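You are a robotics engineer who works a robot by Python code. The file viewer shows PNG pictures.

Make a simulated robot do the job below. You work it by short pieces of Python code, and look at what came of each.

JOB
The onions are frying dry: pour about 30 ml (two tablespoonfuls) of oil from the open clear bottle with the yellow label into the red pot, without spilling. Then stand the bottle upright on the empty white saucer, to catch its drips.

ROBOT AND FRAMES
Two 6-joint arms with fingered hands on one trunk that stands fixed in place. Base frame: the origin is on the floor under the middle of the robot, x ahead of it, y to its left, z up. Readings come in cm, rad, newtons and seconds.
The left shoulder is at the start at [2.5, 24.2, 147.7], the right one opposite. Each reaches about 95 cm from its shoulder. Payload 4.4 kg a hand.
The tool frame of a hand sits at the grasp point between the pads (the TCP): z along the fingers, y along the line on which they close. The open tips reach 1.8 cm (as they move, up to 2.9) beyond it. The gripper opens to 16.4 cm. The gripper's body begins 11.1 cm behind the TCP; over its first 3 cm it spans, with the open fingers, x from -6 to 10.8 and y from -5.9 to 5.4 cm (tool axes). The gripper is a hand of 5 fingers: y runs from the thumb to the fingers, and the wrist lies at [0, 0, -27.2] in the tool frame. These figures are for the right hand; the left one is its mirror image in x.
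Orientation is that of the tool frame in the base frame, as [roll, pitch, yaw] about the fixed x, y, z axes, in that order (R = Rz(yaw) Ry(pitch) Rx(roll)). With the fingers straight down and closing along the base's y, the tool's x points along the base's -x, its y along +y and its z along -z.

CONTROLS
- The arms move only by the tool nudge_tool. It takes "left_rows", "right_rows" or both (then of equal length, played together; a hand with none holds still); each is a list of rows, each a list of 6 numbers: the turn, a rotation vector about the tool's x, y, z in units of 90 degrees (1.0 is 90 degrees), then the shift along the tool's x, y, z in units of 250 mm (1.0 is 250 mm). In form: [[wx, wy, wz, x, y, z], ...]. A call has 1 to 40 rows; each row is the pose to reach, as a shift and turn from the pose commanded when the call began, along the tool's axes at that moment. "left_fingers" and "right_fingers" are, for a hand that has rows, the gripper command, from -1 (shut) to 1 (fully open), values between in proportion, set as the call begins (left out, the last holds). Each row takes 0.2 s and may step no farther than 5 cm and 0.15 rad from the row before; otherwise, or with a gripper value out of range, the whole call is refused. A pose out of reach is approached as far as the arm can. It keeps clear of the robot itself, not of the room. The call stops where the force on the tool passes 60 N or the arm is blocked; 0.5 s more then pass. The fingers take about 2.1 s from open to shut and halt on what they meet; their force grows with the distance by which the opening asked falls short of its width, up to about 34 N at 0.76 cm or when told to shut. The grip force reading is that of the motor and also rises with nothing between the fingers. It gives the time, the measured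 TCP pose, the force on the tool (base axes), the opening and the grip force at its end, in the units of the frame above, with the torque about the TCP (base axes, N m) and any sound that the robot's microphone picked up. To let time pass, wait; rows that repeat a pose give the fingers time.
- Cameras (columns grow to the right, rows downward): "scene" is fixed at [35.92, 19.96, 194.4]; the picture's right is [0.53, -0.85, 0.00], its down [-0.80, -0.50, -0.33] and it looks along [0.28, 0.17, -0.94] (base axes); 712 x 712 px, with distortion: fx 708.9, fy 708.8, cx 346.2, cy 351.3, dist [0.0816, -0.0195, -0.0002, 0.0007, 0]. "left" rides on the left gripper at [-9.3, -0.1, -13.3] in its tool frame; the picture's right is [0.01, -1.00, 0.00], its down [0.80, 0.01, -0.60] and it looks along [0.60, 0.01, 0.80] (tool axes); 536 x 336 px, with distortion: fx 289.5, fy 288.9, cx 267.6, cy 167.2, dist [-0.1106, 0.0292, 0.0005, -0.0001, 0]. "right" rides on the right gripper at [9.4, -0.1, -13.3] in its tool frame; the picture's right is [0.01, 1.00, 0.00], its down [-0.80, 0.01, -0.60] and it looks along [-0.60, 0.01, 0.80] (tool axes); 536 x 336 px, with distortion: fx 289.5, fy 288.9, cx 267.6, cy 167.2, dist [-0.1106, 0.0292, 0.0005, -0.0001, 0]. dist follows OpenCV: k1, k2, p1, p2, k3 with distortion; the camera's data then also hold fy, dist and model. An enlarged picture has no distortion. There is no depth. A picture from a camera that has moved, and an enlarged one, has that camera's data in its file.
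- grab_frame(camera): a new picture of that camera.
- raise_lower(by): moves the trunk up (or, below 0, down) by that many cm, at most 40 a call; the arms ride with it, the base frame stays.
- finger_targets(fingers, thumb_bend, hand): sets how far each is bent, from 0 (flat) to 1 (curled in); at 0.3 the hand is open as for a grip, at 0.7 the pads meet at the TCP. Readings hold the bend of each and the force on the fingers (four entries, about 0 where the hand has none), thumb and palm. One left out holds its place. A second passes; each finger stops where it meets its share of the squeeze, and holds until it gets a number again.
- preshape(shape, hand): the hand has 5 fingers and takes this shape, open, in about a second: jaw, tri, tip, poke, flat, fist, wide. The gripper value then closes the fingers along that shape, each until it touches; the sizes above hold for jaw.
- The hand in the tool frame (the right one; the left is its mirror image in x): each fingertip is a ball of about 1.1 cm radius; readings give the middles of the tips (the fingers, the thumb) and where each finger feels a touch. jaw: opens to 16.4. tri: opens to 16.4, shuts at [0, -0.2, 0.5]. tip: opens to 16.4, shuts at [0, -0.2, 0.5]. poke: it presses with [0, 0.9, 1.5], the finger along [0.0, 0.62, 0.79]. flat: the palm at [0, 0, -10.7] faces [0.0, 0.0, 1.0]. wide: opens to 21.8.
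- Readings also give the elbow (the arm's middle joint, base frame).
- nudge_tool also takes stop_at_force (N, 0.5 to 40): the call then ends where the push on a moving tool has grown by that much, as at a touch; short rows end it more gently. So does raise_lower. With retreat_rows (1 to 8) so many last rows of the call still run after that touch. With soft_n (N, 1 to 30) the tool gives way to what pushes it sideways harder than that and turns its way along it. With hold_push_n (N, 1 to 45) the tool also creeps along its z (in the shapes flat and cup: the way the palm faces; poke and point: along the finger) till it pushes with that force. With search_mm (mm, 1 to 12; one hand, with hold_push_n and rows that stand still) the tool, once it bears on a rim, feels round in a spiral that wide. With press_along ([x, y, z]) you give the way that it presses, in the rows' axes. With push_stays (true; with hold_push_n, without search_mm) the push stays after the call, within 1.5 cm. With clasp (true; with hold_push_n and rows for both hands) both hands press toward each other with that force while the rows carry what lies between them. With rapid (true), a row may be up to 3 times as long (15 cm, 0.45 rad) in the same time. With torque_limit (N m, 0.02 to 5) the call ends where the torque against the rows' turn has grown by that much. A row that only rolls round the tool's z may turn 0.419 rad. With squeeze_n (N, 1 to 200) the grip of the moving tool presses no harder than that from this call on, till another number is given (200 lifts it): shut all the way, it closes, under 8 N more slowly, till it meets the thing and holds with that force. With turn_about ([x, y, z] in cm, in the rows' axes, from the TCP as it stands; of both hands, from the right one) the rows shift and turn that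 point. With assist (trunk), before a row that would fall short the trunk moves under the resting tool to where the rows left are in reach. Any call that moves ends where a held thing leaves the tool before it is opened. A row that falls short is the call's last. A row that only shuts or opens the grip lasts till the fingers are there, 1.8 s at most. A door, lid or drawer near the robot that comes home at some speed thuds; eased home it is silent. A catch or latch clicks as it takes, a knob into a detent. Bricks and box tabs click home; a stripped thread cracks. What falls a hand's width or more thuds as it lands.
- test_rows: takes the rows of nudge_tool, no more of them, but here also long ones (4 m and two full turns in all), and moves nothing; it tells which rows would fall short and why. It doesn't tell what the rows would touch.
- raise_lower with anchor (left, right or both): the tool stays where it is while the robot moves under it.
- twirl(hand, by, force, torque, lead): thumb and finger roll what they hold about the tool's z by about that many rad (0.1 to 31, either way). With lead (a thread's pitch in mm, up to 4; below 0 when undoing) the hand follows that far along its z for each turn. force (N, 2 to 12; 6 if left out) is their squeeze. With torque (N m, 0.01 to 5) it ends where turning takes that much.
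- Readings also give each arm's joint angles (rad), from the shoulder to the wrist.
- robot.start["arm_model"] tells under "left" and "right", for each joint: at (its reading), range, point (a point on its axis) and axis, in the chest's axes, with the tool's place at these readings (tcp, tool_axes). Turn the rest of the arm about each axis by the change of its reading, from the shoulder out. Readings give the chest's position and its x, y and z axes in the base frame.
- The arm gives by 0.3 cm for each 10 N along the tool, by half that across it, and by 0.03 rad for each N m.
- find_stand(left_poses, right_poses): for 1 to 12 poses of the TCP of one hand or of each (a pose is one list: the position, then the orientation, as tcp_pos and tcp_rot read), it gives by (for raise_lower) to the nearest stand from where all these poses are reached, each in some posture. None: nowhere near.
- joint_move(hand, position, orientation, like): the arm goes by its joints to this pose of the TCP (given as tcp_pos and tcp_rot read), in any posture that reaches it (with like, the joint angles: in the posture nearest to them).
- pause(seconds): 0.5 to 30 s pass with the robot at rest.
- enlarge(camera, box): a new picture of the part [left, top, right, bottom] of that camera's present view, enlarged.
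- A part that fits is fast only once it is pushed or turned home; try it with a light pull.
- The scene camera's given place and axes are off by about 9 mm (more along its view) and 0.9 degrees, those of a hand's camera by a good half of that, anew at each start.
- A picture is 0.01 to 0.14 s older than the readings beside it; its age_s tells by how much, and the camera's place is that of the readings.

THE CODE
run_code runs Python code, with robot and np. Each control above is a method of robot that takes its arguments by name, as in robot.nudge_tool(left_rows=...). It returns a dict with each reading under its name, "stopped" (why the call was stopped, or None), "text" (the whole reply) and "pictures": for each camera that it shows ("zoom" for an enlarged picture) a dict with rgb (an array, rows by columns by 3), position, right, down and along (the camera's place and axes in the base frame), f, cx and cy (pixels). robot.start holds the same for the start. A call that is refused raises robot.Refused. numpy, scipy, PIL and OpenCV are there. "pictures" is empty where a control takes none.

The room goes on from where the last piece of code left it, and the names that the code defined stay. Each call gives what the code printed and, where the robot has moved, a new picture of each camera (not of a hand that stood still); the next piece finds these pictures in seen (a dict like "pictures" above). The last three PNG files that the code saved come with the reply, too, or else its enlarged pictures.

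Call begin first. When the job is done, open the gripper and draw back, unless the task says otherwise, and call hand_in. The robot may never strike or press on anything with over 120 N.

Request:
begin()

```text
The code runs in /workdir/runs/start0.
clock: 0.0
left_tcp_pos: [36.28, 43.4, 127.58]
left_tcp_rot: [-3.14, -0.001, -3.139]
left_ft_force: [0.3, 0.7, -0.4]
left_torque: [-0.01, -0.01, 0.0]
left_width: 16.4
left_finger_force: 0.0
left_shape: jaw
left_bend: [0.3, 0.3]
left_finger forces: [0.1, 0.1, 0.0, 0.1, 0.0, 0.0]
left_fingertips: [[-4.39, 9.32, 0.59], [-1.35, 9.32, 0.63], [1.38, 9.4, 0.57], [4.34, 9.24, 0.66], [-0.07, -9.74, 0.29]]
left_joint angles: [0.237, 1.574, 0.0, 2.128, -1.443, 1.756, -0.932]
left_elbow: [7.94, 59.45, 148.88]
right_tcp_pos: [62.69, 6.66, 126.5]
right_tcp_rot: [-3.141, -0.002, 3.138]
right_ft_force: [-0.2, 0.2, 1.2]
right_torque: [-0.02, -0.02, -0.01]
right_width: 16.37
right_finger_force: 0.0
right_shape: jaw
right_bend: [0.3, 0.3]
right_finger forces: [0.0, 0.0, 0.1, 0.0, 0.0, 0.1]
right_fingertips: [[4.3, 9.3, 0.71], [1.37, 9.2, 0.66], [-1.41, 9.24, 0.66], [-4.26, 9.27, 0.75], [0.03, -9.52, 0.38]]
right_joint angles: [1.379, -0.162, 0.0, 0.798, 0.209, -2.049, -1.009]
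right_elbow: [35.93, -9.95, 141.73]
trunk travel left (down, up): [-72.8, 1.3]
chest position: [0.94, 0.66, 147.55]
chest axes: [[1.0, 0.0004, -0.0058], [-0.0004, 1.0, -0.0043], [0.0058, 0.0043, 1.0]]
at 0 s; pictures: scene, right, left
```

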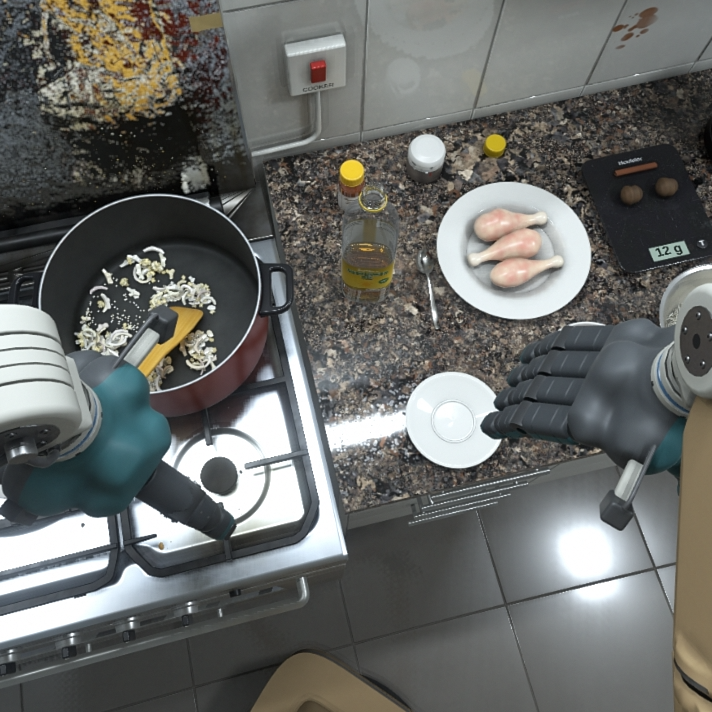

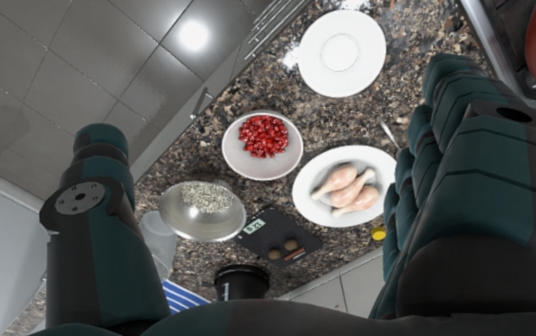

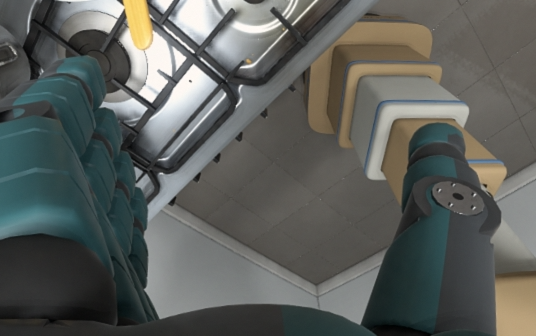

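```python
import json
print(robot.start.keys())
print(robot.start['arm_model'])
for k,v in robot.start['pictures'].items():
    print(k,{a:b for a,b in v.items() if a!='rgb'})
z1=robot.enlarge(camera='scene',box=[300,140,460,320])
z2=robot.enlarge(camera='scene',box=[0,160,320,480])
z3=robot.enlarge(camera='scene',box=[330,290,570,530])
print({a:b for a,b in z1['pictures']['zoom'].items() if a!='rgb'})
```

```text
dict_keys(['stopped', 'text', 'clock', 'left_tcp_pos', 'left_tcp_rot', 'left_ft_force', 'left_torque', 'left_width', 'left_finger_force', 'left_shape', 'left_bend', 'left_finger forces', 'left_fingertips', 'left_joint angles', 'left_elbow', 'right_tcp_pos', 'right_tcp_rot', 'right_ft_force', 'right_torque', 'right_width', 'right_finger_force', 'right_shape', 'right_bend', 'right_finger forces', 'right_fingertips', 'right_joint angles', 'right_elbow', 'trunk travel left (down, up)', 'chest position', 'chest axes', 'pictures', 'arm_model'])
{'left': {'at': [0.23667, 1.57394, 0.0, 2.12703, -1.44409, 1.75632, -0.9327], 'range': [[-1.15192, 2.96706], [-0.40143, 2.56563], [0.0, 0.0], [0.03491, 2.51327], [-2.86234, 2.86234], [-2.00713, 2.00713], [-3.00197, 3.00197]], 'point': [[1.1, 16.41, 0.19], [1.6, 23.59, 0.28], [2.33, 34.17, 0.44], [7.02, 58.65, 1.53], [17.01, 55.02, 3.9], [34.5, 42.01, 8.04], [34.55, 42.05, 2.54]], 'axis': [[0.0018, -0.9541, -0.2996], [0.9708, -0.0702, 0.2295], [0.0, 0.0, 0.0], [0.23, -0.0006, -0.9732], [-0.7883, 0.5863, -0.1867], [0.5952, 0.8035, 0.0103], [-0.0079, -0.007, 0.9999]], 'slides': [False, False, False, False, False, False, False], 'tcp': [34.72, 42.2, -19.15], 'tool_axes': [[-1.0, -0.0005, -0.0079], [-0.0006, 1.0, 0.0069], [0.0079, 0.007, -0.9999]]}, 'right': {'at': [1.37881, -0.16197, 0.0, 0.79814, 0.20909, -2.04971, -1.00932], 'range':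 [[-1.15192, 2.96706], [-0.40143, 2.56563], [0.0, 0.0], [0.03491, 2.51327], [-2.86234, 2.86234], [-2.00713, 2.00713], [-3.00197, 3.00197]], 'point': [[1.1, -17.67, 0.04], [3.18, -24.37, 1.67], [12.52, -20.37, -1.38], [34.89, -10.17, -5.61], [44.24, -5.07, -3.34], [60.82, 5.31, 7.14], [60.88, 5.36, 1.64]], 'axis': [[-0.0018, -0.9566, 0.2914], [-0.185, -0.2861, -0.9402], [0.0, 0.0, 0.0], [0.4364, -0.8811, 0.1822], [0.7472, 0.4677, 0.4722], [0.5309, -0.8474, -0.0007], [0.0106, 0.0075, -0.9999]], 'slides': [False, False, False, False, False, False, False], 'tcp': [61.11, 5.52, -20.06], 'tool_axes': [[-0.9999, 0.0019, -0.0106], [0.0018, 1.0, 0.0075], [0.0106, 0.0075, -0.9999]]}}
scene {'position': array([ 35.92,  19.96, 194.4 ]), 'right': array([ 0.5256, -0.8507,  0.    ]), 'down': array([-0.8039, -0.4967, -0.3272]), 'along': array([ 0.2784,  0.172 , -0.9449]), 'f': 708.9, 'cx': 346.2, 'cy': 351.3, 'fy': 708.8, 'dist': array([ 0.0816, -0.0195, -0.0002,  0.0007,  0.    ]), 'model': 'radial', 'age_s': 0.078}
right {'position': array([ 53.26,   6.53, 139.9 ]), 'right': array([-9.200e-03,  9.999e-01, -4.000e-04]), 'down': array([0.8024, 0.0077, 0.5968]), 'along': array([ 0.5968,  0.0051, -0.8024]), 'f': 289.5, 'cx': 267.6, 'cy': 167.2, 'fy': 288.9, 'dist': array([-1.106e-01,  2.920e-02,  5.000e-04, -1.000e-04,  0.000e+00]), 'model': 'radial', 'age_s': 0.031}
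left {'position': array([ 45.55,  43.35, 140.71]), 'right': array([-0.0106, -0.9999,  0.0011]), 'down': array([-0.7971,  0.0091,  0.6038]), 'along': array([-0.6038,  0.0055, -0.7971]), 'f': 289.5, 'cx': 267.6, 'cy': 167.2, 'fy': 288.9, 'dist': array([-1.106e-01,  2.920e-02,  5.000e-04, -1.000e-04,  0.000e+00]), 'model': 'radial', 'age_s': 0.019}
{'position': array([ 35.92,  19.96, 194.4 ]), 'right': array([ 0.5256, -0.8507,  0.    ]), 'down': array([-0.8039, -0.4967, -0.3272]), 'along': array([ 0.2784,  0.172 , -0.9449]), 'f': 2827.4, 'cx': 221.7, 'cy': 836.4, 'age_s': 0.078}
at 0 s; pictures: 002_zoom.png, 003_zoom.png, 004_zoom.png
```

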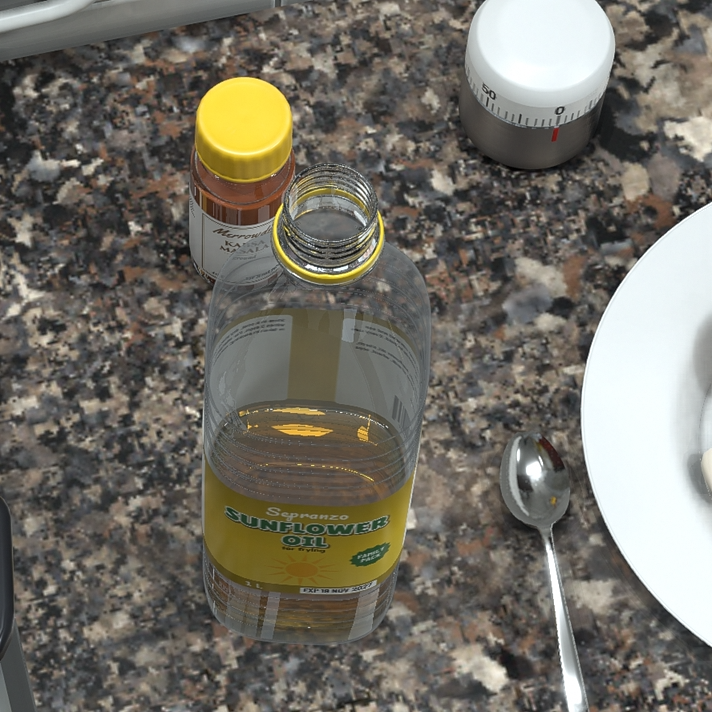

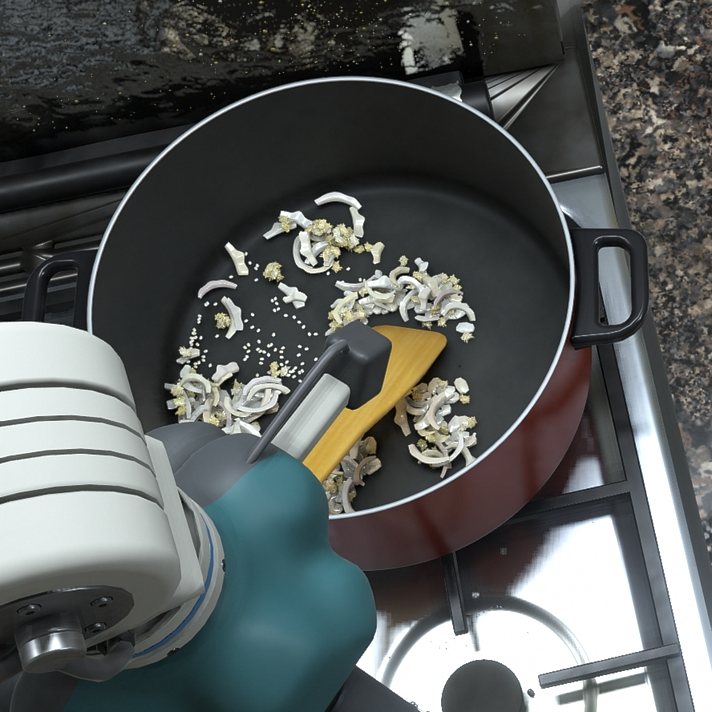

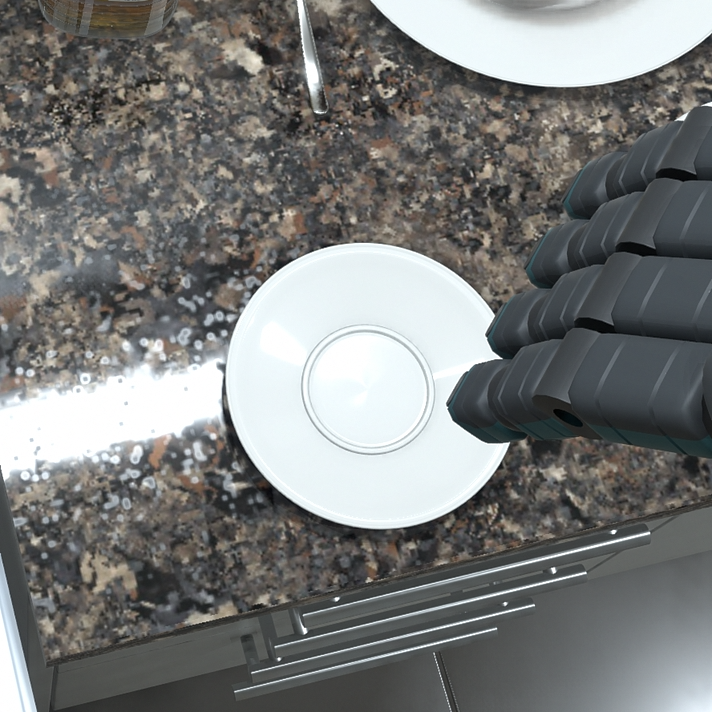

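```python
import cv2
from scipy.spatial.transform import Rotation as Rot
from PIL import Image, ImageDraw
np.set_printoptions(precision=3,suppress=True)
def Kof(c): return np.array([[c['f'],0,c['cx']],[0,c.get('fy',c['f']),c['cy']],[0,0,1.]])
def ray(c,u,v):
    d=c.get('dist',None)
    d=np.zeros(5) if d is None else np.array(d)
    p=cv2.undistortPointsIter(np.array([[[u,v]]],float),Kof(c),d,None,None,(3,50,1e-9))[0,0]
    r=p[0]*c['right']+p[1]*c['down']+c['along']
    return np.array(c['position']),r/np.linalg.norm(r)
def proj(c,P):
    P=np.atleast_2d(np.array(P,float))-c['position']
    X=np.stack([P@c['right'],P@c['down'],P@c['along']],1)
    d=c.get('dist',None)
    d=np.zeros(5) if d is None else np.array(d)
    return cv2.projectPoints(X,np.zeros(3),np.zeros(3),Kof(c),d)[0][:,0]
def onz(c,u,v,z):
    o,r=ray(c,u,v); return o+r*(z-o[2])/r[2]
def tri(*obs):
    A=np.zeros((3,3));b=np.zeros(3);rs=[]
    for c,u,v in obs:
        o,r=ray(c,u,v);M=np.eye(3)-np.outer(r,r);A+=M;b+=M@o;rs.append((o,M))
    P=np.linalg.solve(A,b)
    return P,[round(float(np.linalg.norm(M@(P-o))),2) for o,M in rs]
S0=robot.start['pictures']['scene'];R0=robot.start['pictures']['right'];L0=robot.start['pictures']['left']
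print('saucer',tri((S0,453,421),(R0,340,52)))
print('cap',tri((S0,494.5,143.5),(R0,379,234)))
print('ball1',tri((S0,631,195),(R0,291,244)))
print('ball2',tri((S0,666,187),(R0,275,253)))
print('spoon end',tri((S0,436.5,327),(R0,383,124)))
print('disp',tri((S0,668,252),(R0,253,226)))
Z1=z1['pictures']['zoom'];Z2=z2['pictures']['zoom'];Z3=z3['pictures']['zoom']
for z in [88,90,92]:
    print(z,'bottle front base',onz(Z1,305,643,z),'saucer',onz(Z3,368,388,z), 'edge',onz(S0,350,510,z),onz(S0,600,452,z))
```

```text
saucer (array([66.527, 19.478, 87.379]), [0.09, 0.09])
cap (array([112.675,  37.12 ,  89.498]), [0.21, 0.21])
ball1 (array([113.113,  13.227,  92.389]), [0.17, 0.17])
ball2 (array([117.559,   9.147,  91.973]), [0.07, 0.07])
spoon end (array([77.55 , 28.591, 92.158]), [0.79, 0.79])
disp (array([107.493,   3.704,  91.282]), [0.33, 0.33])
88 bottle front base [76.158 40.826 88.   ] saucer [66.338 19.453 88.   ] edge [46.571 25.888 88.   ] [73.657 -1.374 88.   ]
90 bottle front base [75.401 40.434 90.   ] saucer [65.767 19.463 90.   ] edge [46.371 25.776 90.   ] [72.947 -0.973 90.   ]
92 bottle front base [74.645 40.041 92.   ] saucer [65.195 19.472 92.   ] edge [46.171 25.665 92.   ] [72.238 -0.572 92.   ]
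at 0 s; pictures: none, as the robot has not moved
```

```python
last=dict(robot.start)
def upd(r):
    global last
    last.update({k:v for k,v in r.items() if k!='pictures'})
    return r
def Rm(rpy): return Rot.from_euler('xyz',rpy).as_matrix()
def pose(h): return np.array(last[h+'_tcp_pos'],float),Rm(last[h+'_tcp_rot'])
def rpy(R): return Rot.from_matrix(R).as_euler('xyz').tolist()
def mkrows(h,wps,step=3.0,astep=0.1,start=None):
    p0,R0_=pose(h) if start is None else start
    rows=[];pp,Rp=p0,R0_
    for p,R in wps:
        p=np.array(p,float)
        rv=Rot.from_matrix(Rp.T@R).as_rotvec()
        n=int(max(1,np.ceil(np.linalg.norm(p-pp)/step),np.ceil(np.linalg.norm(rv)/astep)))
        for i in range(1,n+1):
            t=i/n
            Ri=Rp@Rot.from_rotvec(rv*t).as_matrix();pi=pp+(p-pp)*t
            rows.append(list(Rot.from_matrix(R0_.T@Ri).as_rotvec()/(np.pi/2))+list(R0_.T@(pi-p0)/25))
        pp,Rp=p,R
    return [[float(x) for x in r] for r in rows]
def show(r,h='left'):
    print('stopped',r.get('stopped'),'t',r.get('clock'))
    for k in ['tcp_pos','tcp_rot','ft_force','torque','width','finger_force','joint angles','elbow']:
        if h+'_'+k in r: print(' ',k,r[h+'_'+k])
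def go(h,wps,step=3.0,astep=0.1,**kw):
    rows=mkrows(h,wps,step,astep)
    r=upd(robot.nudge_tool(**{h+'_rows':rows},**kw));show(r,h);return r
def Rside(yaw,pitch=0,roll=0,h='left'):
    # fingers along yaw (deg), pitched down by pitch, camera on top; roll>0 tips the top to the left
    y=np.radians(yaw);p=np.radians(pitch)
    z=np.array([np.cos(y)*np.cos(p),np.sin(y)*np.cos(p),-np.sin(p)])
    l=np.array([-np.sin(y),np.cos(y),0])
    yy=l if h=='left' else -l
    R=np.stack([np.cross(yy,z),yy,z],1)
    return R@Rot.from_rotvec([0,0,-np.radians(roll)]).as_matrix()
for s in [2,2,5]:
    r=upd(robot.pause(seconds=s))
    print(r['left_ft_force'],r['left_torque'],r['right_ft_force'],r['right_torque'])
print(r['text'])
for z in [100,104,108]:
    pts=np.array([onz(Z2,u,v,z) for u,v in [(350,77),(577,280),(89,310),(340,515),(470,465),(160,155),(500,135)]])
    A=np.c_[2*pts[:,:2],np.ones(len(pts))];s=np.linalg.lstsq(A,(pts[:,:2]**2).sum(1),rcond=None)[0]
    print(z,s[:2],np.sqrt(s[2]+s[0]**2+s[1]**2))
for z in [112,115,118]: print(onz(Z1,331,203,z))
```

```text
[-0.1, -0.1, 0.2] [-0.03, -0.01, -0.01] [-0.2, 0.3, 0.1] [0.0, 0.0, 0.03]
[-0.2, 0.1, 1.0] [0.02, -0.01, 0.02] [-0.1, 0.2, 0.1] [0.0, 0.0, 0.0]
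[0.0, 0.3, 0.0] [0.03, -0.02, 0.04] [0.4, -0.5, 0.6] [0.04, -0.01, -0.01]
clock: 9.0
left_tcp_pos: [36.27, 43.37, 127.57]
left_tcp_rot: [-3.139, -0.007, 3.141]
left_ft_force: [0.0, 0.3, 0.0]
left_mean force: [0.04, -0.08, -0.03]
left_torque: [0.03, -0.02, 0.04]
left_width: 16.4
left_finger_force: 0.0
left_shape: jaw
left_bend: [0.3, 0.3]
left_finger forces: [0.0, 0.1, 0.0, 0.0, 0.0, 0.0]
left_fingertips: [[-4.39, 9.32, 0.59], [-1.35, 9.32, 0.63], [1.38, 9.4, 0.57], [4.34, 9.24, 0.66], [-0.07, -9.74, 0.29]]
left_joint angles: [0.239, 1.571, 0.0, 2.126, -1.445, 1.761, -0.932]
left_elbow: [7.96, 59.42, 148.77]
right_tcp_pos: [62.73, 6.64, 126.49]
right_tcp_rot: [-3.141, -0.003, 3.138]
right_ft_force: [0.4, -0.5, 0.6]
right_mean force: [-0.07, -0.04, -0.01]
right_torque: [0.04, -0.01, -0.01]
right_width: 16.37
right_finger_force: 0.2
right_shape: jaw
right_bend: [0.3, 0.3]
right_finger forces: [0.0, 0.1, 0.1, 0.1, 0.0, 0.0]
right_fingertips: [[4.3, 9.3, 0.71], [1.37, 9.2, 0.66], [-1.41, 9.24, 0.66], [-4.26, 9.27, 0.75], [0.03, -9.52, 0.38]]
right_joint angles: [1.382, -0.161, 0.0, 0.789, 0.209, -2.047, -1.009]
right_elbow: [35.68, -9.42, 141.97]
trunk travel left (down, up): [-72.8, 1.3]
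chest position: [0.94, 0.65, 147.55]
chest axes: [[1.0, 0.0, -0.0058], [0.0, 1.0, -0.0042], [0.0058, 0.0042, 1.0]]
100 [56.959 66.132] 15.600953787677193
104 [56.068 64.175] 14.939896423792685
108 [55.176 62.219] 14.278839059907973
[ 81.186  43.631 112.   ]
[ 79.538  42.769 115.   ]
[ 77.89   41.908 118.   ]
at 9 s; pictures: scene
```

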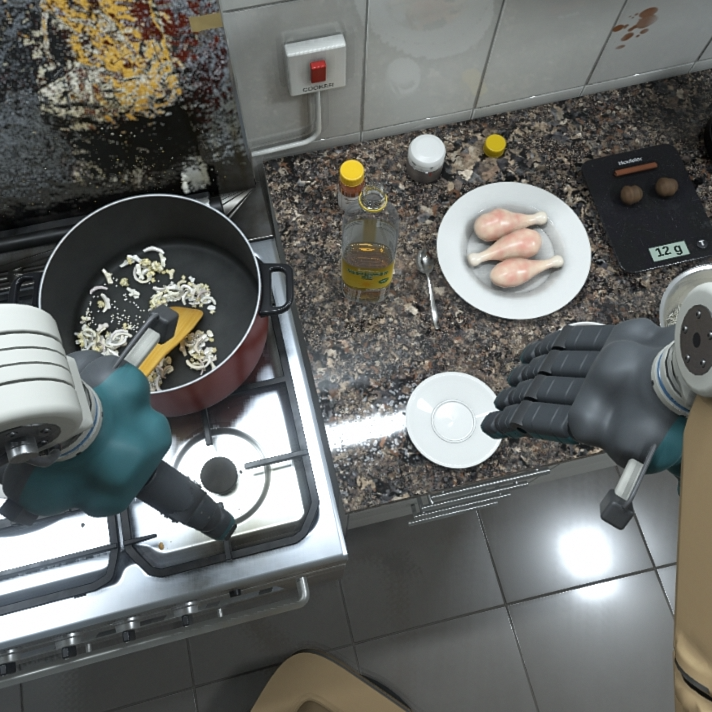

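```python
from scipy.optimize import least_squares
AM=robot.start['arm_model']
def fk(h,q,dz=0,chest=None):
    m=AM[h];T=np.eye(4);pts=[]
    C=np.array(last['chest axes']).T;c=np.array(last['chest position'])+[0,0,dz]
    for i in range(7):
        p=np.array(m['point'][i]);a=np.array(m['axis'][i])
        pts.append(c+C@(T[:3,:3]@p+T[:3,3]))
        if i==2: continue
        R=Rot.from_rotvec(a/np.linalg.norm(a)*(q[i]-m['at'][i])).as_matrix()
        Ti=np.eye(4);Ti[:3,:3]=R;Ti[:3,3]=p-R@p;T=T@Ti
    P=c+C@(T[:3,:3]@np.array(m['tcp'])+T[:3,3]);R=C@T[:3,:3]@np.array(m['tool_axes']).T
    return P,R,np.array(pts)
def ik(h,P,R,dz=0,q0=None):
    m=AM[h];idx=[0,1,3,4,5,6];rg=np.array(m['range'])[idx]
    q0=np.array(last[h+'_joint angles'] if q0 is None else q0,float)
    def f(x):
        q=np.zeros(7);q[idx]=x;p,r,_=fk(h,q,dz)
        return np.r_[p-P,30*Rot.from_matrix(r.T@R).as_rotvec()]
    s=least_squares(f,np.clip(q0[idx],rg[:,0]+1e-3,rg[:,1]-1e-3),bounds=(rg[:,0],rg[:,1]))
    q=np.zeros(7);q[idx]=s.x
    return q,np.linalg.norm(s.fun)
def allik(h,P,R,dz=0,n=25):
    rg=np.array(AM[h]['range']);out=[];rs=np.random.RandomState(0)
    for i in range(n):
        q,e=ik(h,P,R,dz,rs.uniform(rg[:,0],rg[:,1]))
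        if e<0.2 and not any(np.abs(q-o).max()<0.05 for o in out): out.append(q)
    return out
print(fk('left',last['left_joint angles'])[0],fk('right',last['right_joint angles'])[0])
for dz in [-10,-20,-30]:
  for yaw in [15,30,45]:
    for q in allik('left',np.array([78,42,101.]),Rside(yaw),dz,12):
        pts=fk('left',q,dz)[2]
        print(dz,yaw,q,'elbow',pts[3].round(0),'wrist',pts[5].round(0))
```

```text
[ 35.547  42.787 128.04 ] [ 61.979   6.02  127.033]
-10 15 [ 0.408  0.289  0.     1.038 -1.754 -0.26  -2.652] elbow [ 20.  33. 108.] wrist [ 52.  35. 101.]
-10 15 [0.407 0.289 0.    1.038 1.387 0.259 0.49 ] elbow [ 20.  33. 108.] wrist [ 52.  35. 101.]
-10 30 [ 0.499  0.179  0.     0.941 -1.6   -0.571 -2.876] elbow [ 23.  29. 109.] wrist [ 54.  28. 101.]
-10 30 [0.499 0.179 0.    0.941 1.541 0.57  0.266] elbow [ 23.  29. 109.] wrist [ 54.  28. 101.]
-10 45 [ 0.705  0.107  0.     0.616 -1.64  -0.9   -2.787] elbow [ 28.  25. 113.] wrist [ 59.  23. 101.]
-10 45 [0.705 0.107 0.    0.616 1.502 0.9   0.354] elbow [ 28.  25. 113.] wrist [ 59.  23. 101.]
-20 15 [ 0.388  0.352  0.     1.36  -0.717 -0.349  2.614] elbow [19. 35. 98.] wrist [ 52.  35. 101.]
-20 15 [ 0.388  0.352  0.     1.36   2.425  0.348 -0.527] elbow [19. 35. 98.] wrist [ 52.  35. 101.]
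-20 30 [ 0.473  0.217  0.     1.283 -1.098 -0.623  2.845] elbow [22. 30. 98.] wrist [ 54.  28. 101.]
-20 30 [ 0.473  0.217  0.     1.283  2.043  0.623 -0.296] elbow [22. 30. 98.] wrist [ 54.  28. 101.]
-20 45 [ 0.624  0.126  0.     1.064  1.803  0.906 -0.119] elbow [ 26.  26. 101.] wrist [ 59.  23. 101.]
-30 15 [ 0.446  0.437  0.     1.56  -0.339 -0.566  2.291] elbow [21. 38. 90.] wrist [ 52.  35. 101.]
-30 15 [ 0.446  0.437  0.     1.56   2.802  0.566 -0.851] elbow [21. 38. 90.] wrist [ 52.  35. 101.]
-30 30 [ 0.533  0.277  0.     1.489 -0.777 -0.775  2.506] elbow [24. 32. 90.] wrist [ 54.  28. 101.]
-30 30 [ 0.532  0.276  0.     1.489  2.364  0.775 -0.636] elbow [24. 32. 90.] wrist [ 54.  28. 101.]
-30 45 [ 0.668  0.165  0.     1.293 -1.113 -0.991  2.704] elbow [27. 27. 92.] wrist [ 59.  23. 101.]
-30 45 [ 0.668  0.165  0.     1.293  2.029  0.991 -0.438] elbow [27. 27. 92.] wrist [ 59.  23. 101.]
at 9 s; pictures: none, as the robot has not moved
```

```python
for P,yaw,pit in [((45,-15,128),60,0),((50,-10,128),65,0),((55,-15,128),70,0)]:
    for q in allik('right',np.array(P,float),Rside(yaw,pit,h='right'),0,15):
        pts=fk('right',q,0)[2]
        print(P,yaw,q,'elbow',pts[3].round(0),'wrist',pts[5].round(0))
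for P,yaw,pit in [((55,42,130),35,0),((58,40,130),30,0)]:
    for q in allik('left',np.array(P,float),Rside(yaw,pit),0,15):
        pts=fk('left',q,0)[2]
        print(P,yaw,q,'elbow',pts[3].round(0),'wrist',pts[5].round(0))
for roll in [0,45,90]:
    print(roll,ik('left',np.array([68,52,115.]),Rside(45,0,roll),-10,[0.5,0.18,0,0.94,1.54,0.57,0.27]))
```

```text
(45, -15, 128) 60 [-0.129  0.693  0.     2.133 -1.172  0.771 -2.694] elbow [  1. -47. 120.] wrist [ 31. -39. 128.]
(45, -15, 128) 60 [-0.129  0.693  0.     2.132  1.969 -0.772  0.448] elbow [  1. -47. 120.] wrist [ 31. -39. 128.]
(50, -10, 128) 65 [ 0.086  0.466  0.     1.979 -1.373  0.983 -2.601] elbow [  8. -40. 116.] wrist [ 39. -35. 128.]
(50, -10, 128) 65 [ 0.086  0.465  0.     1.979  1.768 -0.984  0.541] elbow [  8. -40. 116.] wrist [ 39. -35. 128.]
(55, -15, 128) 70 [ 0.252  0.583  0.     1.674 -1.129  1.113 -2.777] elbow [ 14. -43. 120.] wrist [ 46. -41. 128.]
(55, -15, 128) 70 [ 0.251  0.583  0.     1.674  2.013 -1.113  0.364] elbow [ 14. -43. 120.] wrist [ 46. -41. 128.]
(55, 42, 130) 35 [-0.002  0.12   0.     2.233 -0.796 -0.921  2.271] elbow [  5.  28. 113.] wrist [ 33.  26. 130.]
(55, 42, 130) 35 [-0.002  0.12   0.     2.233  2.345  0.921 -0.871] elbow [  5.  28. 113.] wrist [ 33.  26. 130.]
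(58, 40, 130) 30 [ 0.042  0.133  0.     2.184 -0.715 -0.871  2.235] elbow [  7.  29. 113.] wrist [ 34.  26. 130.]
(58, 40, 130) 30 [ 0.042  0.133  0.     2.183  2.426  0.871 -0.907] elbow [  7.  29. 113.] wrist [ 34.  26. 130.]
0 (array([ 0.328,  0.338,  0.   ,  1.589,  2.182,  0.935, -0.414]), np.float64(5.198360894205821e-11))
45 (array([0.328, 0.338, 0.   , 1.589, 2.182, 0.935, 0.371]), np.float64(2.9878143385356086e-14))
90 (array([0.328, 0.338, 0.   , 1.589, 2.182, 0.935, 1.156]), np.float64(4.837556931125977e-11))
at 9 s; pictures: none, as the robot has not moved
```

```python
try:
    r=upd(robot.joint_move(hand='right',position=[52,-12,130],orientation=rpy(Rside(65,0,h='right')),like=[0.086,0.465,0,1.979,1.768,-0.984,0.541]))
    show(r,'right')
except robot.Refused as e: print(e)
```

```text
solution.py:74: UserWarning: Gimbal lock detected. Setting third angle to zero since it is not possible to uniquely determine all angles.
it found no way there; nothing moved
at 9 s; pictures: scene
```

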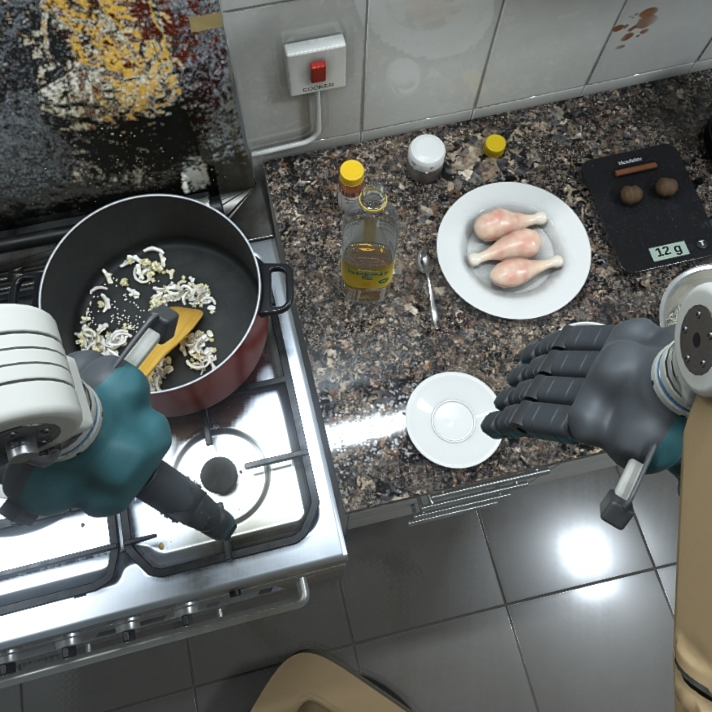

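```python
import warnings;warnings.filterwarnings('ignore')
def jpath(h,qs,n=8):
    out=[]
    for a,b in zip(qs[:-1],qs[1:]):
        a=np.array(a);b=np.array(b)
        for t in np.linspace(0,1,n+1)[1:]:
            p,R,pts=fk(h,a+(b-a)*t);out.append((p,R));print(round(t,2),p.round(0),'z',R[:,2].round(2),'elb',pts[3].round(0),'wr',pts[5].round(0))
    return out
jpath('right',[last['right_joint angles'],[0.086,0.465,0,1.979,1.768,-0.984,0.541]])
print()
jpath('left',[last['left_joint angles'],[0.042,0.133,0,2.184,2.426,0.871,-0.907]])
rows=mkrows('right',[((52,-12,130),Rside(65,0,h='right'))])
print(len(rows),robot.test_rows(right_rows=rows)['text'])
rows=mkrows('left',[((58,40,130),Rside(30,0))])
print(len(rows),robot.test_rows(left_rows=rows)['text'])
```

```text
0.12 [ 64.   6. 124.] z [ 0.04  0.26 -0.97] elb [ 36. -14. 137.] wr [ 63.  -1. 150.]
0.25 [ 66.   5. 122.] z [ 0.09  0.47 -0.88] elb [ 35. -18. 132.] wr [ 63.  -8. 146.]
0.38 [ 66.   3. 121.] z [ 0.17  0.64 -0.75] elb [ 33. -22. 128.] wr [ 62. -15. 141.]
0.5 [ 65.   0. 121.] z [ 0.25  0.76 -0.6 ] elb [ 29. -26. 124.] wr [ 59. -21. 137.]
0.62 [ 63.  -3. 122.] z [ 0.32  0.84 -0.44] elb [ 25. -30. 121.] wr [ 55. -26. 134.]
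0.75 [ 60.  -6. 123.] z [ 0.37  0.89 -0.28] elb [ 20. -34. 118.] wr [ 50. -30. 131.]
0.88 [ 55.  -8. 126.] z [ 0.4   0.91 -0.13] elb [ 14. -37. 117.] wr [ 44. -33. 129.]
1.0 [ 50. -10. 128.] z [ 0.42  0.91 -0.  ] elb [  8. -40. 116.] wr [ 39. -35. 128.]

0.12 [ 29.  27. 129.] z [-0.25 -0.56 -0.79] elb [  9.  59. 142.] wr [ 36.  42. 151.]
0.25 [ 24.  18. 140.] z [-0.46 -0.85 -0.24] elb [ 10.  57. 136.] wr [ 36.  41. 147.]
0.38 [ 22.  19. 153.] z [-0.53 -0.75  0.4 ] elb [ 10.  54. 130.] wr [ 37.  40. 143.]
0.5 [ 26.  29. 162.] z [-0.39 -0.33  0.86] elb [ 10.  51. 125.] wr [ 36.  38. 139.]
0.62 [ 33.  41. 162.] z [-0.1   0.21  0.97] elb [  9.  46. 121.] wr [ 36.  35. 136.]
0.75 [ 43.  49. 154.] z [0.28 0.61 0.74] elb [  8.  41. 117.] wr [ 36.  33. 133.]
0.88 [ 52.  49. 141.] z [0.62 0.7  0.34] elb [  8.  35. 114.] wr [ 35.  30. 131.]
1.0 [ 58.  40. 130.] z [0.87 0.5  0.  ] elb [  7.  29. 113.] wr [ 34.  26. 130.]
24 right hand would fall short: row 1, 2, 3, 4, 5, 6, 7, 8, 9, 10, 11, 12, 13, 14, 15, 16, 17, 18, 19, 20, 21, 22, 23, 24 (row 1: joint 5 at its end (1 is at the shoulder); short by 0.9 cm and 0.087 rad; another posture of the arm reaches the last pose; with assist the robot looks for a place from which the rows are in reach)
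right fingertips at the last pose, as now bent (base frame): [[60.4, -15.6, 134.6], [60.4, -15.6, 131.7], [60.4, -15.6, 128.9], [60.4, -15.6, 126.0], [43.1, -7.9, 130.2]]
17 left hand would fall short: row 12, 13, 14, 15, 16, 17 (row 12: joint 3, 4 at its end (1 is at the shoulder); short by 1.5 cm and 0.122 rad; another posture of the arm reaches the last pose; with assist the robot looks for a place from which the rows are in reach)
left fingertips at the last pose, as now bent (base frame): [[53.5, 48.2, 134.5], [53.5, 48.2, 131.6], [53.5, 48.2, 128.8], [53.6, 48.2, 125.9], [62.8, 31.6, 130.2]]
at 9 s; pictures: scene
```

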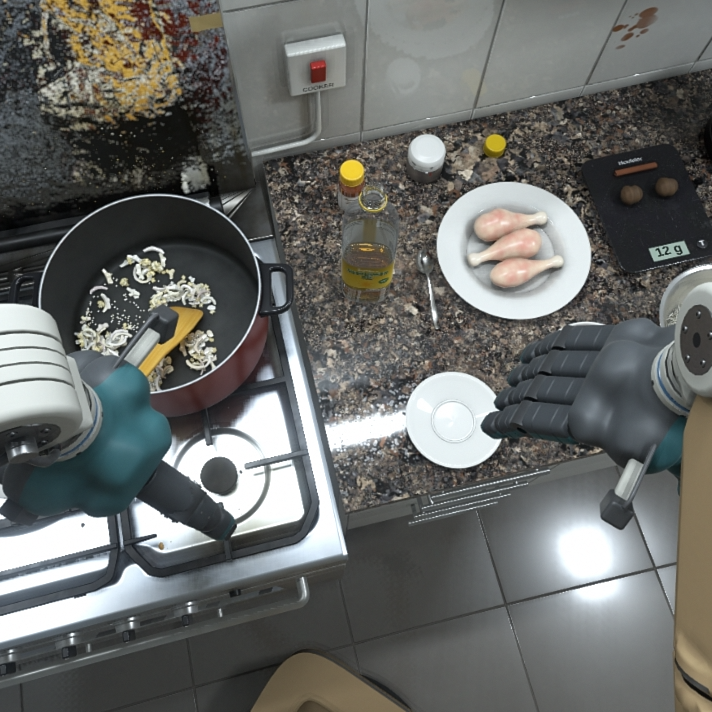

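```python
def jwps(h,qs,n=10):
    p0,R0_=pose(h);pf,Rf,_=fk(h,qs[0]);off=p0-pf;dR=Rf.T@R0_
    out=[]
    for a,b in zip(qs[:-1],qs[1:]):
        a=np.array(a);b=np.array(b)
        for t in np.linspace(0,1,n+1)[1:]:
            p,R,pts=fk(h,a+(b-a)*t);out.append((p+off,R@dR))
    return out
w=jwps('right',[last['right_joint angles'],[0.086,0.465,0,1.979,1.768,-0.984,0.541]],24)
rows=mkrows('right',w,4,0.13)
t=robot.test_rows(right_rows=rows);print(len(rows),t['text'])
if 'fall short' not in t['text'] or 'row 1 (' in t['text']:
    r=upd(robot.nudge_tool(right_rows=rows));show(r,'right')
```

```text
24 every row is in reach
right fingertips at the last pose, as now bent (base frame): [[59.1, -12.9, 132.0], [59.1, -12.9, 129.1], [59.1, -12.9, 126.3], [59.2, -12.9, 123.4], [41.9, -5.3, 127.7]]
stopped None t 15.0
  tcp_pos [50.31, -9.66, 127.78]
  tcp_rot [-0.39, -1.567, -1.613]
  ft_force [0.1, -0.1, 0.1]
  torque [-0.02, -0.03, 0.0]
  width 16.37
  finger_force 0.1
  joint angles [0.084, 0.459, 0.0, 1.979, 1.773, -0.986, 0.531]
  elbow [7.99, -39.97, 116.2]
at 15 s; pictures: scene, right
```

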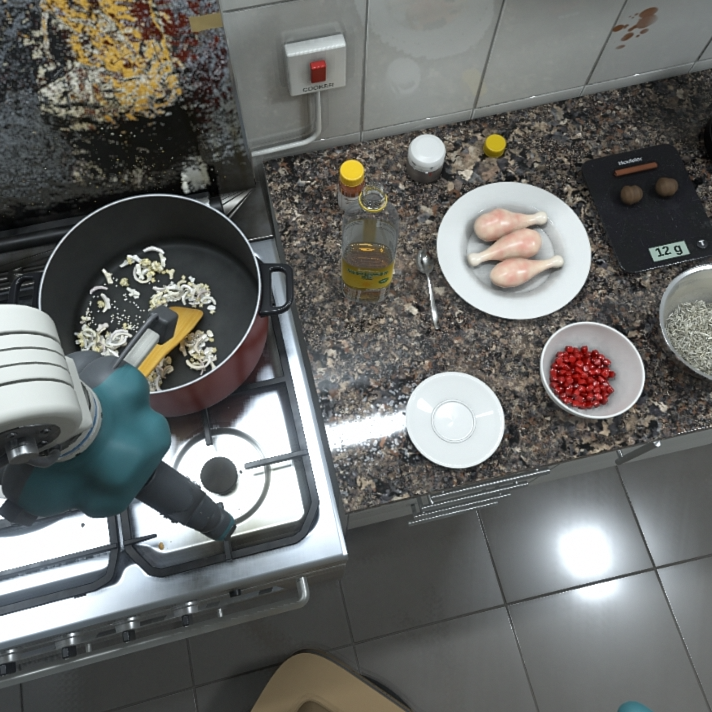

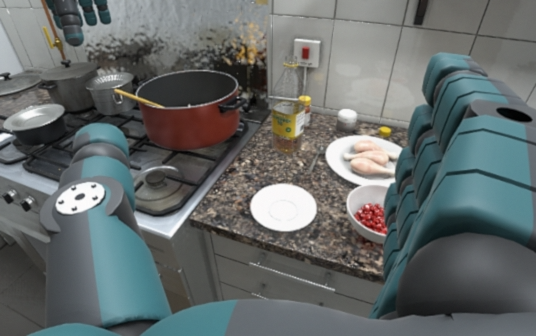

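```python
R1=seen['right'];S1=seen['scene']
ZA=robot.enlarge(camera='right',box=[235,50,345,160])['pictures']['zoom']
ZB=robot.enlarge(camera='right',box=[105,40,265,170])['pictures']['zoom']
ZC=robot.enlarge(camera='right',box=[235,170,335,245])['pictures']['zoom']
print(ZA['rgb'].shape,ZB['rgb'].shape,ZC['rgb'].shape)
```

```text
(332, 536, 3) (332, 536, 3) (332, 536, 3)
at 15 s; pictures: 017_zoom.png, 018_zoom.png, 019_zoom.png
```

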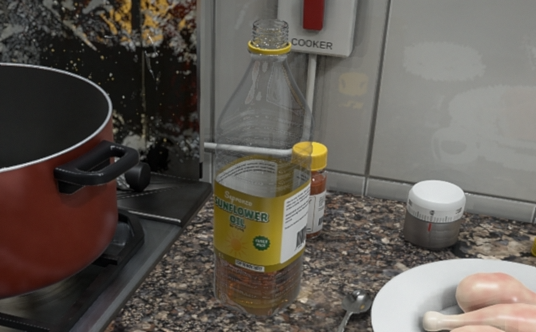

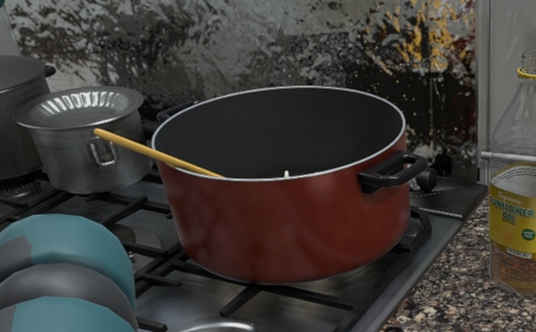

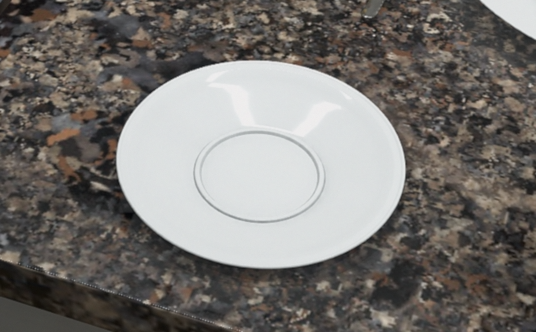

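```python
print('mouth',tri((Z1,331,203),(ZA,270,24)))
print('spice cap',tri((Z1,244,115),(ZA,309,148)))
print('saucer',tri((Z3,368,388),(ZC,259,175)))
print('saucer3',tri((Z3,368,388),(ZC,259,175),(R0,340,52)))
print('spoon end',tri((Z3,322,112),(ZC,370,16)))
print('switch',tri((S1,318,70),(R1,306,52)))
print('spat end',tri((ZB,96,131),(L0,145,46)))
def fitcirc(obs,x0):
    def f(x):
        out=[]
        for c,pts in obs:
            for u,v in pts: out.append(np.linalg.norm(onz(c,u,v,x[2])[:2]-x[:2])-x[3])
        return out
    s=least_squares(f,x0);return s.x,np.abs(s.fun).max()
print('pot',fitcirc([(Z2,[(350,77),(577,280),(89,310),(340,515),(470,465),(160,155),(500,135)]),(ZB,[(152,143),(406,122),(300,87),(250,180),(350,165),(200,103)])],[56,64,104,15]))
print('saucer rim',fitcirc([(Z3,[(226,380),(365,243),(380,528)]),(ZC,[(117,157),(405,170),(255,61),(262,267)])],[66,19,90,7]))
print('saucer ring',fitcirc([(Z3,[(302,388),(434,388),(368,324),(368,453)]),(ZC,[(194,175),(325,177),(259,127),(259,222)])],[66,19,90,3]))
qL=last['left_joint angles']
w=jwps('left',[qL,[0.2,1.0,0,2.0,-1.2,0.5,-0.5],[0.2,0.6,0,2.0,0.8,0.45,0.0],[0.15,0.25,0,2.05,2.3,0.85,-0.75]],4)
for p,R in w: print(p.round(0),R[:,2].round(2),R[:,0].round(2))
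```

```text
mouth (array([ 79.533,  41.995, 116.828]), [0.95, 0.95])
spice cap (array([ 90.338,  51.537, 100.413]), [1.14, 1.14])
saucer (array([66.812, 19.225, 90.073]), [1.05, 1.05])
saucer3 (array([66.457, 19.02 , 90.234]), [0.85, 1.3, 0.57])
spoon end (array([78.797, 28.387, 90.177]), [1.24, 1.24])
switch (array([ 94.838,  59.974, 112.23 ]), [1.17, 1.17])
spat end (array([ 38.374,  55.954, 110.446]), [0.01, 0.01])
pot (array([ 56.686,  63.299, 105.464,  14.766]), np.float64(1.370963545538288))
saucer rim (array([66.661, 18.543, 92.48 ,  7.497]), np.float64(1.158072753938261))
saucer ring (array([66.756, 19.184, 90.609,  3.454]), np.float64(1.1117002678813592))
[ 43.  34. 127.] [ 0.19 -0.37 -0.91] [-0.98 -0.15 -0.14]
[ 49.  27. 130.] [ 0.37 -0.65 -0.66] [-0.92 -0.37 -0.15]
[ 54.  23. 136.] [ 0.54 -0.78 -0.32] [-0.82 -0.57 -0.02]
[ 59.  23. 142.] [ 0.69 -0.73  0.04] [-0.71 -0.66  0.23]
[ 56.  21. 148.] [ 0.56 -0.77  0.31] [-0.67 -0.2   0.71]
[ 54.  22. 153.] [ 0.48 -0.65  0.59] [-0.41  0.42  0.81]
[ 54.  27. 157.] [ 0.47 -0.42  0.77] [-0.02  0.88  0.48]
[ 56.  32. 157.] [ 0.54 -0.14  0.83] [ 0.37  0.92 -0.08]
[ 56.  38. 155.] [0.55 0.12 0.82] [ 0.39  0.83 -0.39]
[ 57.  42. 151.] [0.62 0.37 0.69] [ 0.36  0.65 -0.67]
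[ 60.  45. 143.] [0.73 0.53 0.44] [ 0.25  0.39 -0.89]
[ 62.  43. 134.] [0.83 0.54 0.12] [ 0.08  0.09 -0.99]
at 15 s; pictures: none, as the robot has not moved
```

```python
w=jwps('left',[last['left_joint angles'],[0.2,1.0,0,2.0,-1.2,0.5,-0.5]],16)
rows=mkrows('left',w,4,0.13)
t=robot.test_rows(left_rows=rows);print(len(rows),t['text'])
if 'fall short' not in t['text']:
    r=upd(robot.nudge_tool(left_rows=rows));show(r,'left')
    r=upd(robot.raise_lower(by=-10));show(r,'left');show(r,'right');print(r['chest position'],r['chest axes'])
```

```text
16 every row is in reach
left fingertips at the last pose, as now bent (base frame): [[60.6, 23.8, 132.4], [58.5, 21.9, 133.0], [56.5, 20.0, 133.7], [54.5, 18.1, 134.4], [60.0, 24.9, 151.8]]
stopped None t 19.3
  tcp_pos [58.57, 23.23, 142.34]
  tcp_rot [-1.521, -0.242, -2.398]
  ft_force [0.1, -0.7, -0.1]
  torque [0.01, -0.01, 0.01]
  width 16.4
  finger_force 0.0
  joint angles [0.19, 1.014, 0.0, 2.011, -1.164, 0.485, -0.524]
  elbow [10.36, 53.89, 130.17]
stopped None t 21.1
  tcp_pos [58.51, 23.02, 132.45]
  tcp_rot [-1.52, -0.239, -2.399]
  ft_force [-0.1, 0.2, -0.1]
  torque [-0.01, 0.0, -0.01]
  width 16.4
  finger_force 0.0
  joint angles [0.188, 1.012, 0.0, 2.014, -1.168, 0.483, -0.525]
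  elbow [10.59, 54.05, 120.33]
stopped None t 21.1
  tcp_pos [50.21, -9.7, 117.81]
  tcp_rot [0.007, -1.566, -2.007]
  ft_force [0.4, 0.0, -0.9]
  torque [0.0, -0.01, 0.0]
  width 16.37
  finger_force 0.0
  joint angles [0.082, 0.457, 0.0, 1.977, 1.775, -0.986, 0.522]
  elbow [8.22, -39.86, 106.36]
[0.69, 0.09, 137.83] [[1.0, 0.0, -0.007], [0.0, 1.0, -0.001], [0.007, 0.001, 1.0]]
at 21 s; pictures: scene, right, left
```

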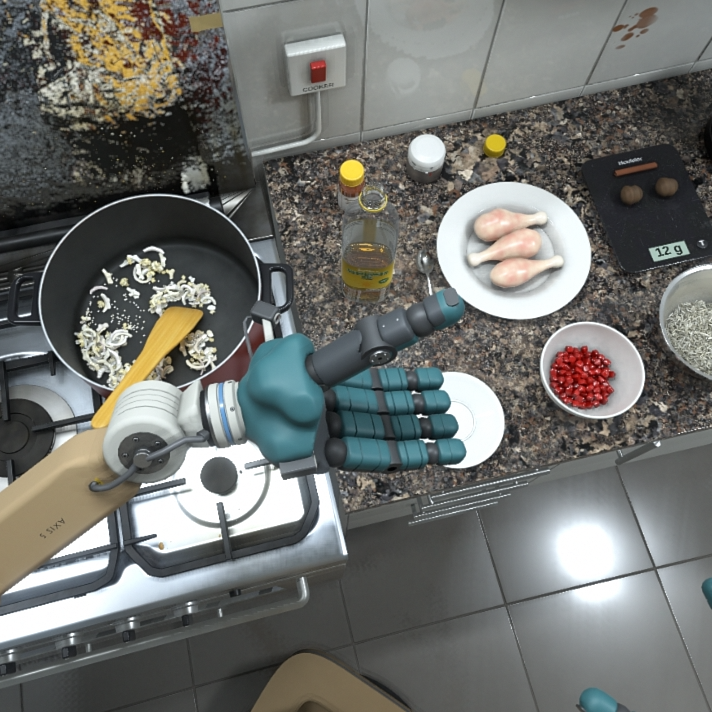

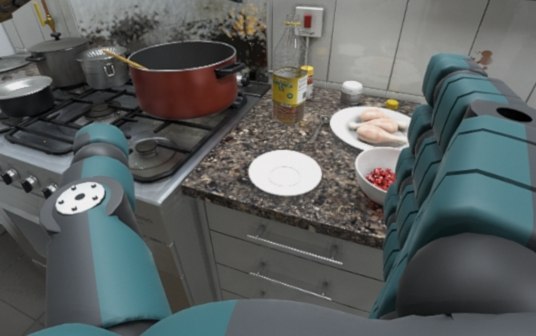

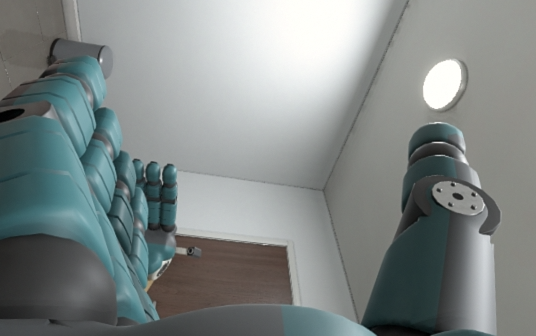

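```python
qs=[last['left_joint angles'],[0.2,0.6,0,2.0,0.8,0.45,0.0],[0.1,0.15,0,2.06,2.3,0.78,-0.8]]
w=jwps('left',qs,16)
for p,R in w[3::4]: print(p.round(0),R[:,2].round(2),R[:,0].round(2))
rows=mkrows('left',w,4,0.14)
t=robot.test_rows(left_rows=rows);print(len(rows),t['text'])
if 'fall short' not in t['text']:
    r=upd(robot.nudge_tool(left_rows=rows));show(r,'left')
```

```text
[ 56.  21. 138.] [ 0.56 -0.76  0.31] [-0.67 -0.2   0.72]
[ 54.  22. 143.] [ 0.49 -0.65  0.58] [-0.4   0.42  0.81]
[ 54.  27. 147.] [ 0.48 -0.42  0.77] [-0.01  0.87  0.49]
[ 56.  32. 147.] [ 0.54 -0.15  0.83] [ 0.38  0.92 -0.08]
[ 56.  37. 144.] [0.57 0.12 0.81] [ 0.39  0.83 -0.4 ]
[ 58.  41. 138.] [0.66 0.37 0.66] [ 0.34  0.64 -0.69]
[ 60.  43. 130.] [0.76 0.51 0.4 ] [ 0.22  0.36 -0.9 ]
[ 62.  40. 120.] [0.86 0.51 0.08] [ 0.06  0.06 -1.  ]
Traceback (most recent call last):
  File "code12", line 6, in <module>
    t=robot.test_rows(left_rows=rows);print(len(rows),t['text'])
Refused: the rows must be a list of 1 to 40 entries
at 21 s; pictures: none, as the robot has not moved
```

```python
for part in [w[:16],w[16:]]:
    rows=mkrows('left',part,4,0.14)
    t=robot.test_rows(left_rows=rows);print(len(rows),t['text'])
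    if 'fall short' in t['text']: break
    r=upd(robot.nudge_tool(left_rows=rows));show(r,'left')
    if r['stopped']: break
```

```text
32 every row is in reach
left fingertips at the last pose, as now bent (base frame): [[47.4, 31.4, 152.6], [48.5, 34.1, 152.4], [49.6, 36.6, 152.2], [50.7, 39.3, 152.0], [63.2, 28.6, 141.6]]
stopped None t 28.4
  tcp_pos [55.71, 32.18, 146.6]
  tcp_rot [0.581, 0.075, 1.177]
  ft_force [-0.6, 0.9, -0.1]
  torque [0.01, 0.01, 0.03]
  width 16.4
  finger_force 0.1
  joint angles [0.202, 0.604, 0.0, 1.99, 0.773, 0.466, 0.031]
  elbow [12.02, 43.68, 110.09]
16 every row is in reach
left fingertips at the last pose, as now bent (base frame): [[57.2, 48.4, 125.1], [57.3, 48.6, 122.2], [57.5, 48.8, 119.4], [57.6, 49.0, 116.5], [66.8, 32.2, 120.3]]
stopped None t 32.1
  tcp_pos [61.57, 40.26, 120.57]
  tcp_rot [0.324, 1.491, 0.858]
  ft_force [-0.9, 0.6, 0.4]
  torque [0.0, 0.01, -0.04]
  width 16.4
  finger_force 0.0
  joint angles [0.105, 0.148, 0.0, 2.065, 2.306, 0.789, -0.801]
  elbow [8.78, 28.89, 103.44]
at 32 s; pictures: scene, right, left
```

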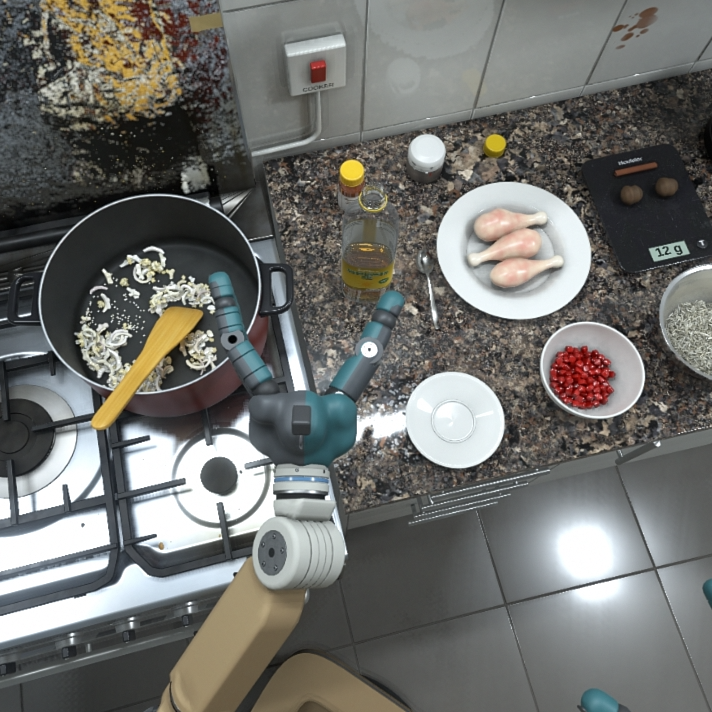

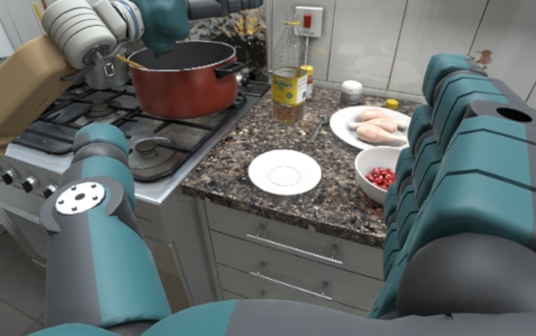

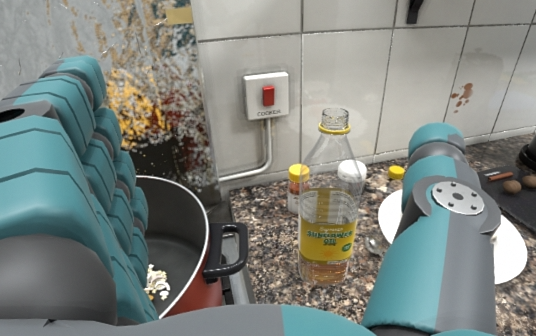

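```python
L2=seen['left'];R2=seen['right'];S2=seen['scene']
def save(c,name,k=2):
    im=Image.fromarray(c['rgb']);im.resize((im.width*k,im.height*k),Image.LANCZOS).save(name)
ZD=robot.enlarge(camera='left',box=[270,100,400,200])['pictures']['zoom']
ZE=robot.enlarge(camera='left',box=[265,190,395,290])['pictures']['zoom']
ZF=robot.enlarge(camera='right',box=[235,15,345,130])['pictures']['zoom']
save(ZD,'a.png');save(ZE,'b.png');save(ZF,'c.png')
```

```text
at 32 s; pictures: a.png, b.png, c.png
```

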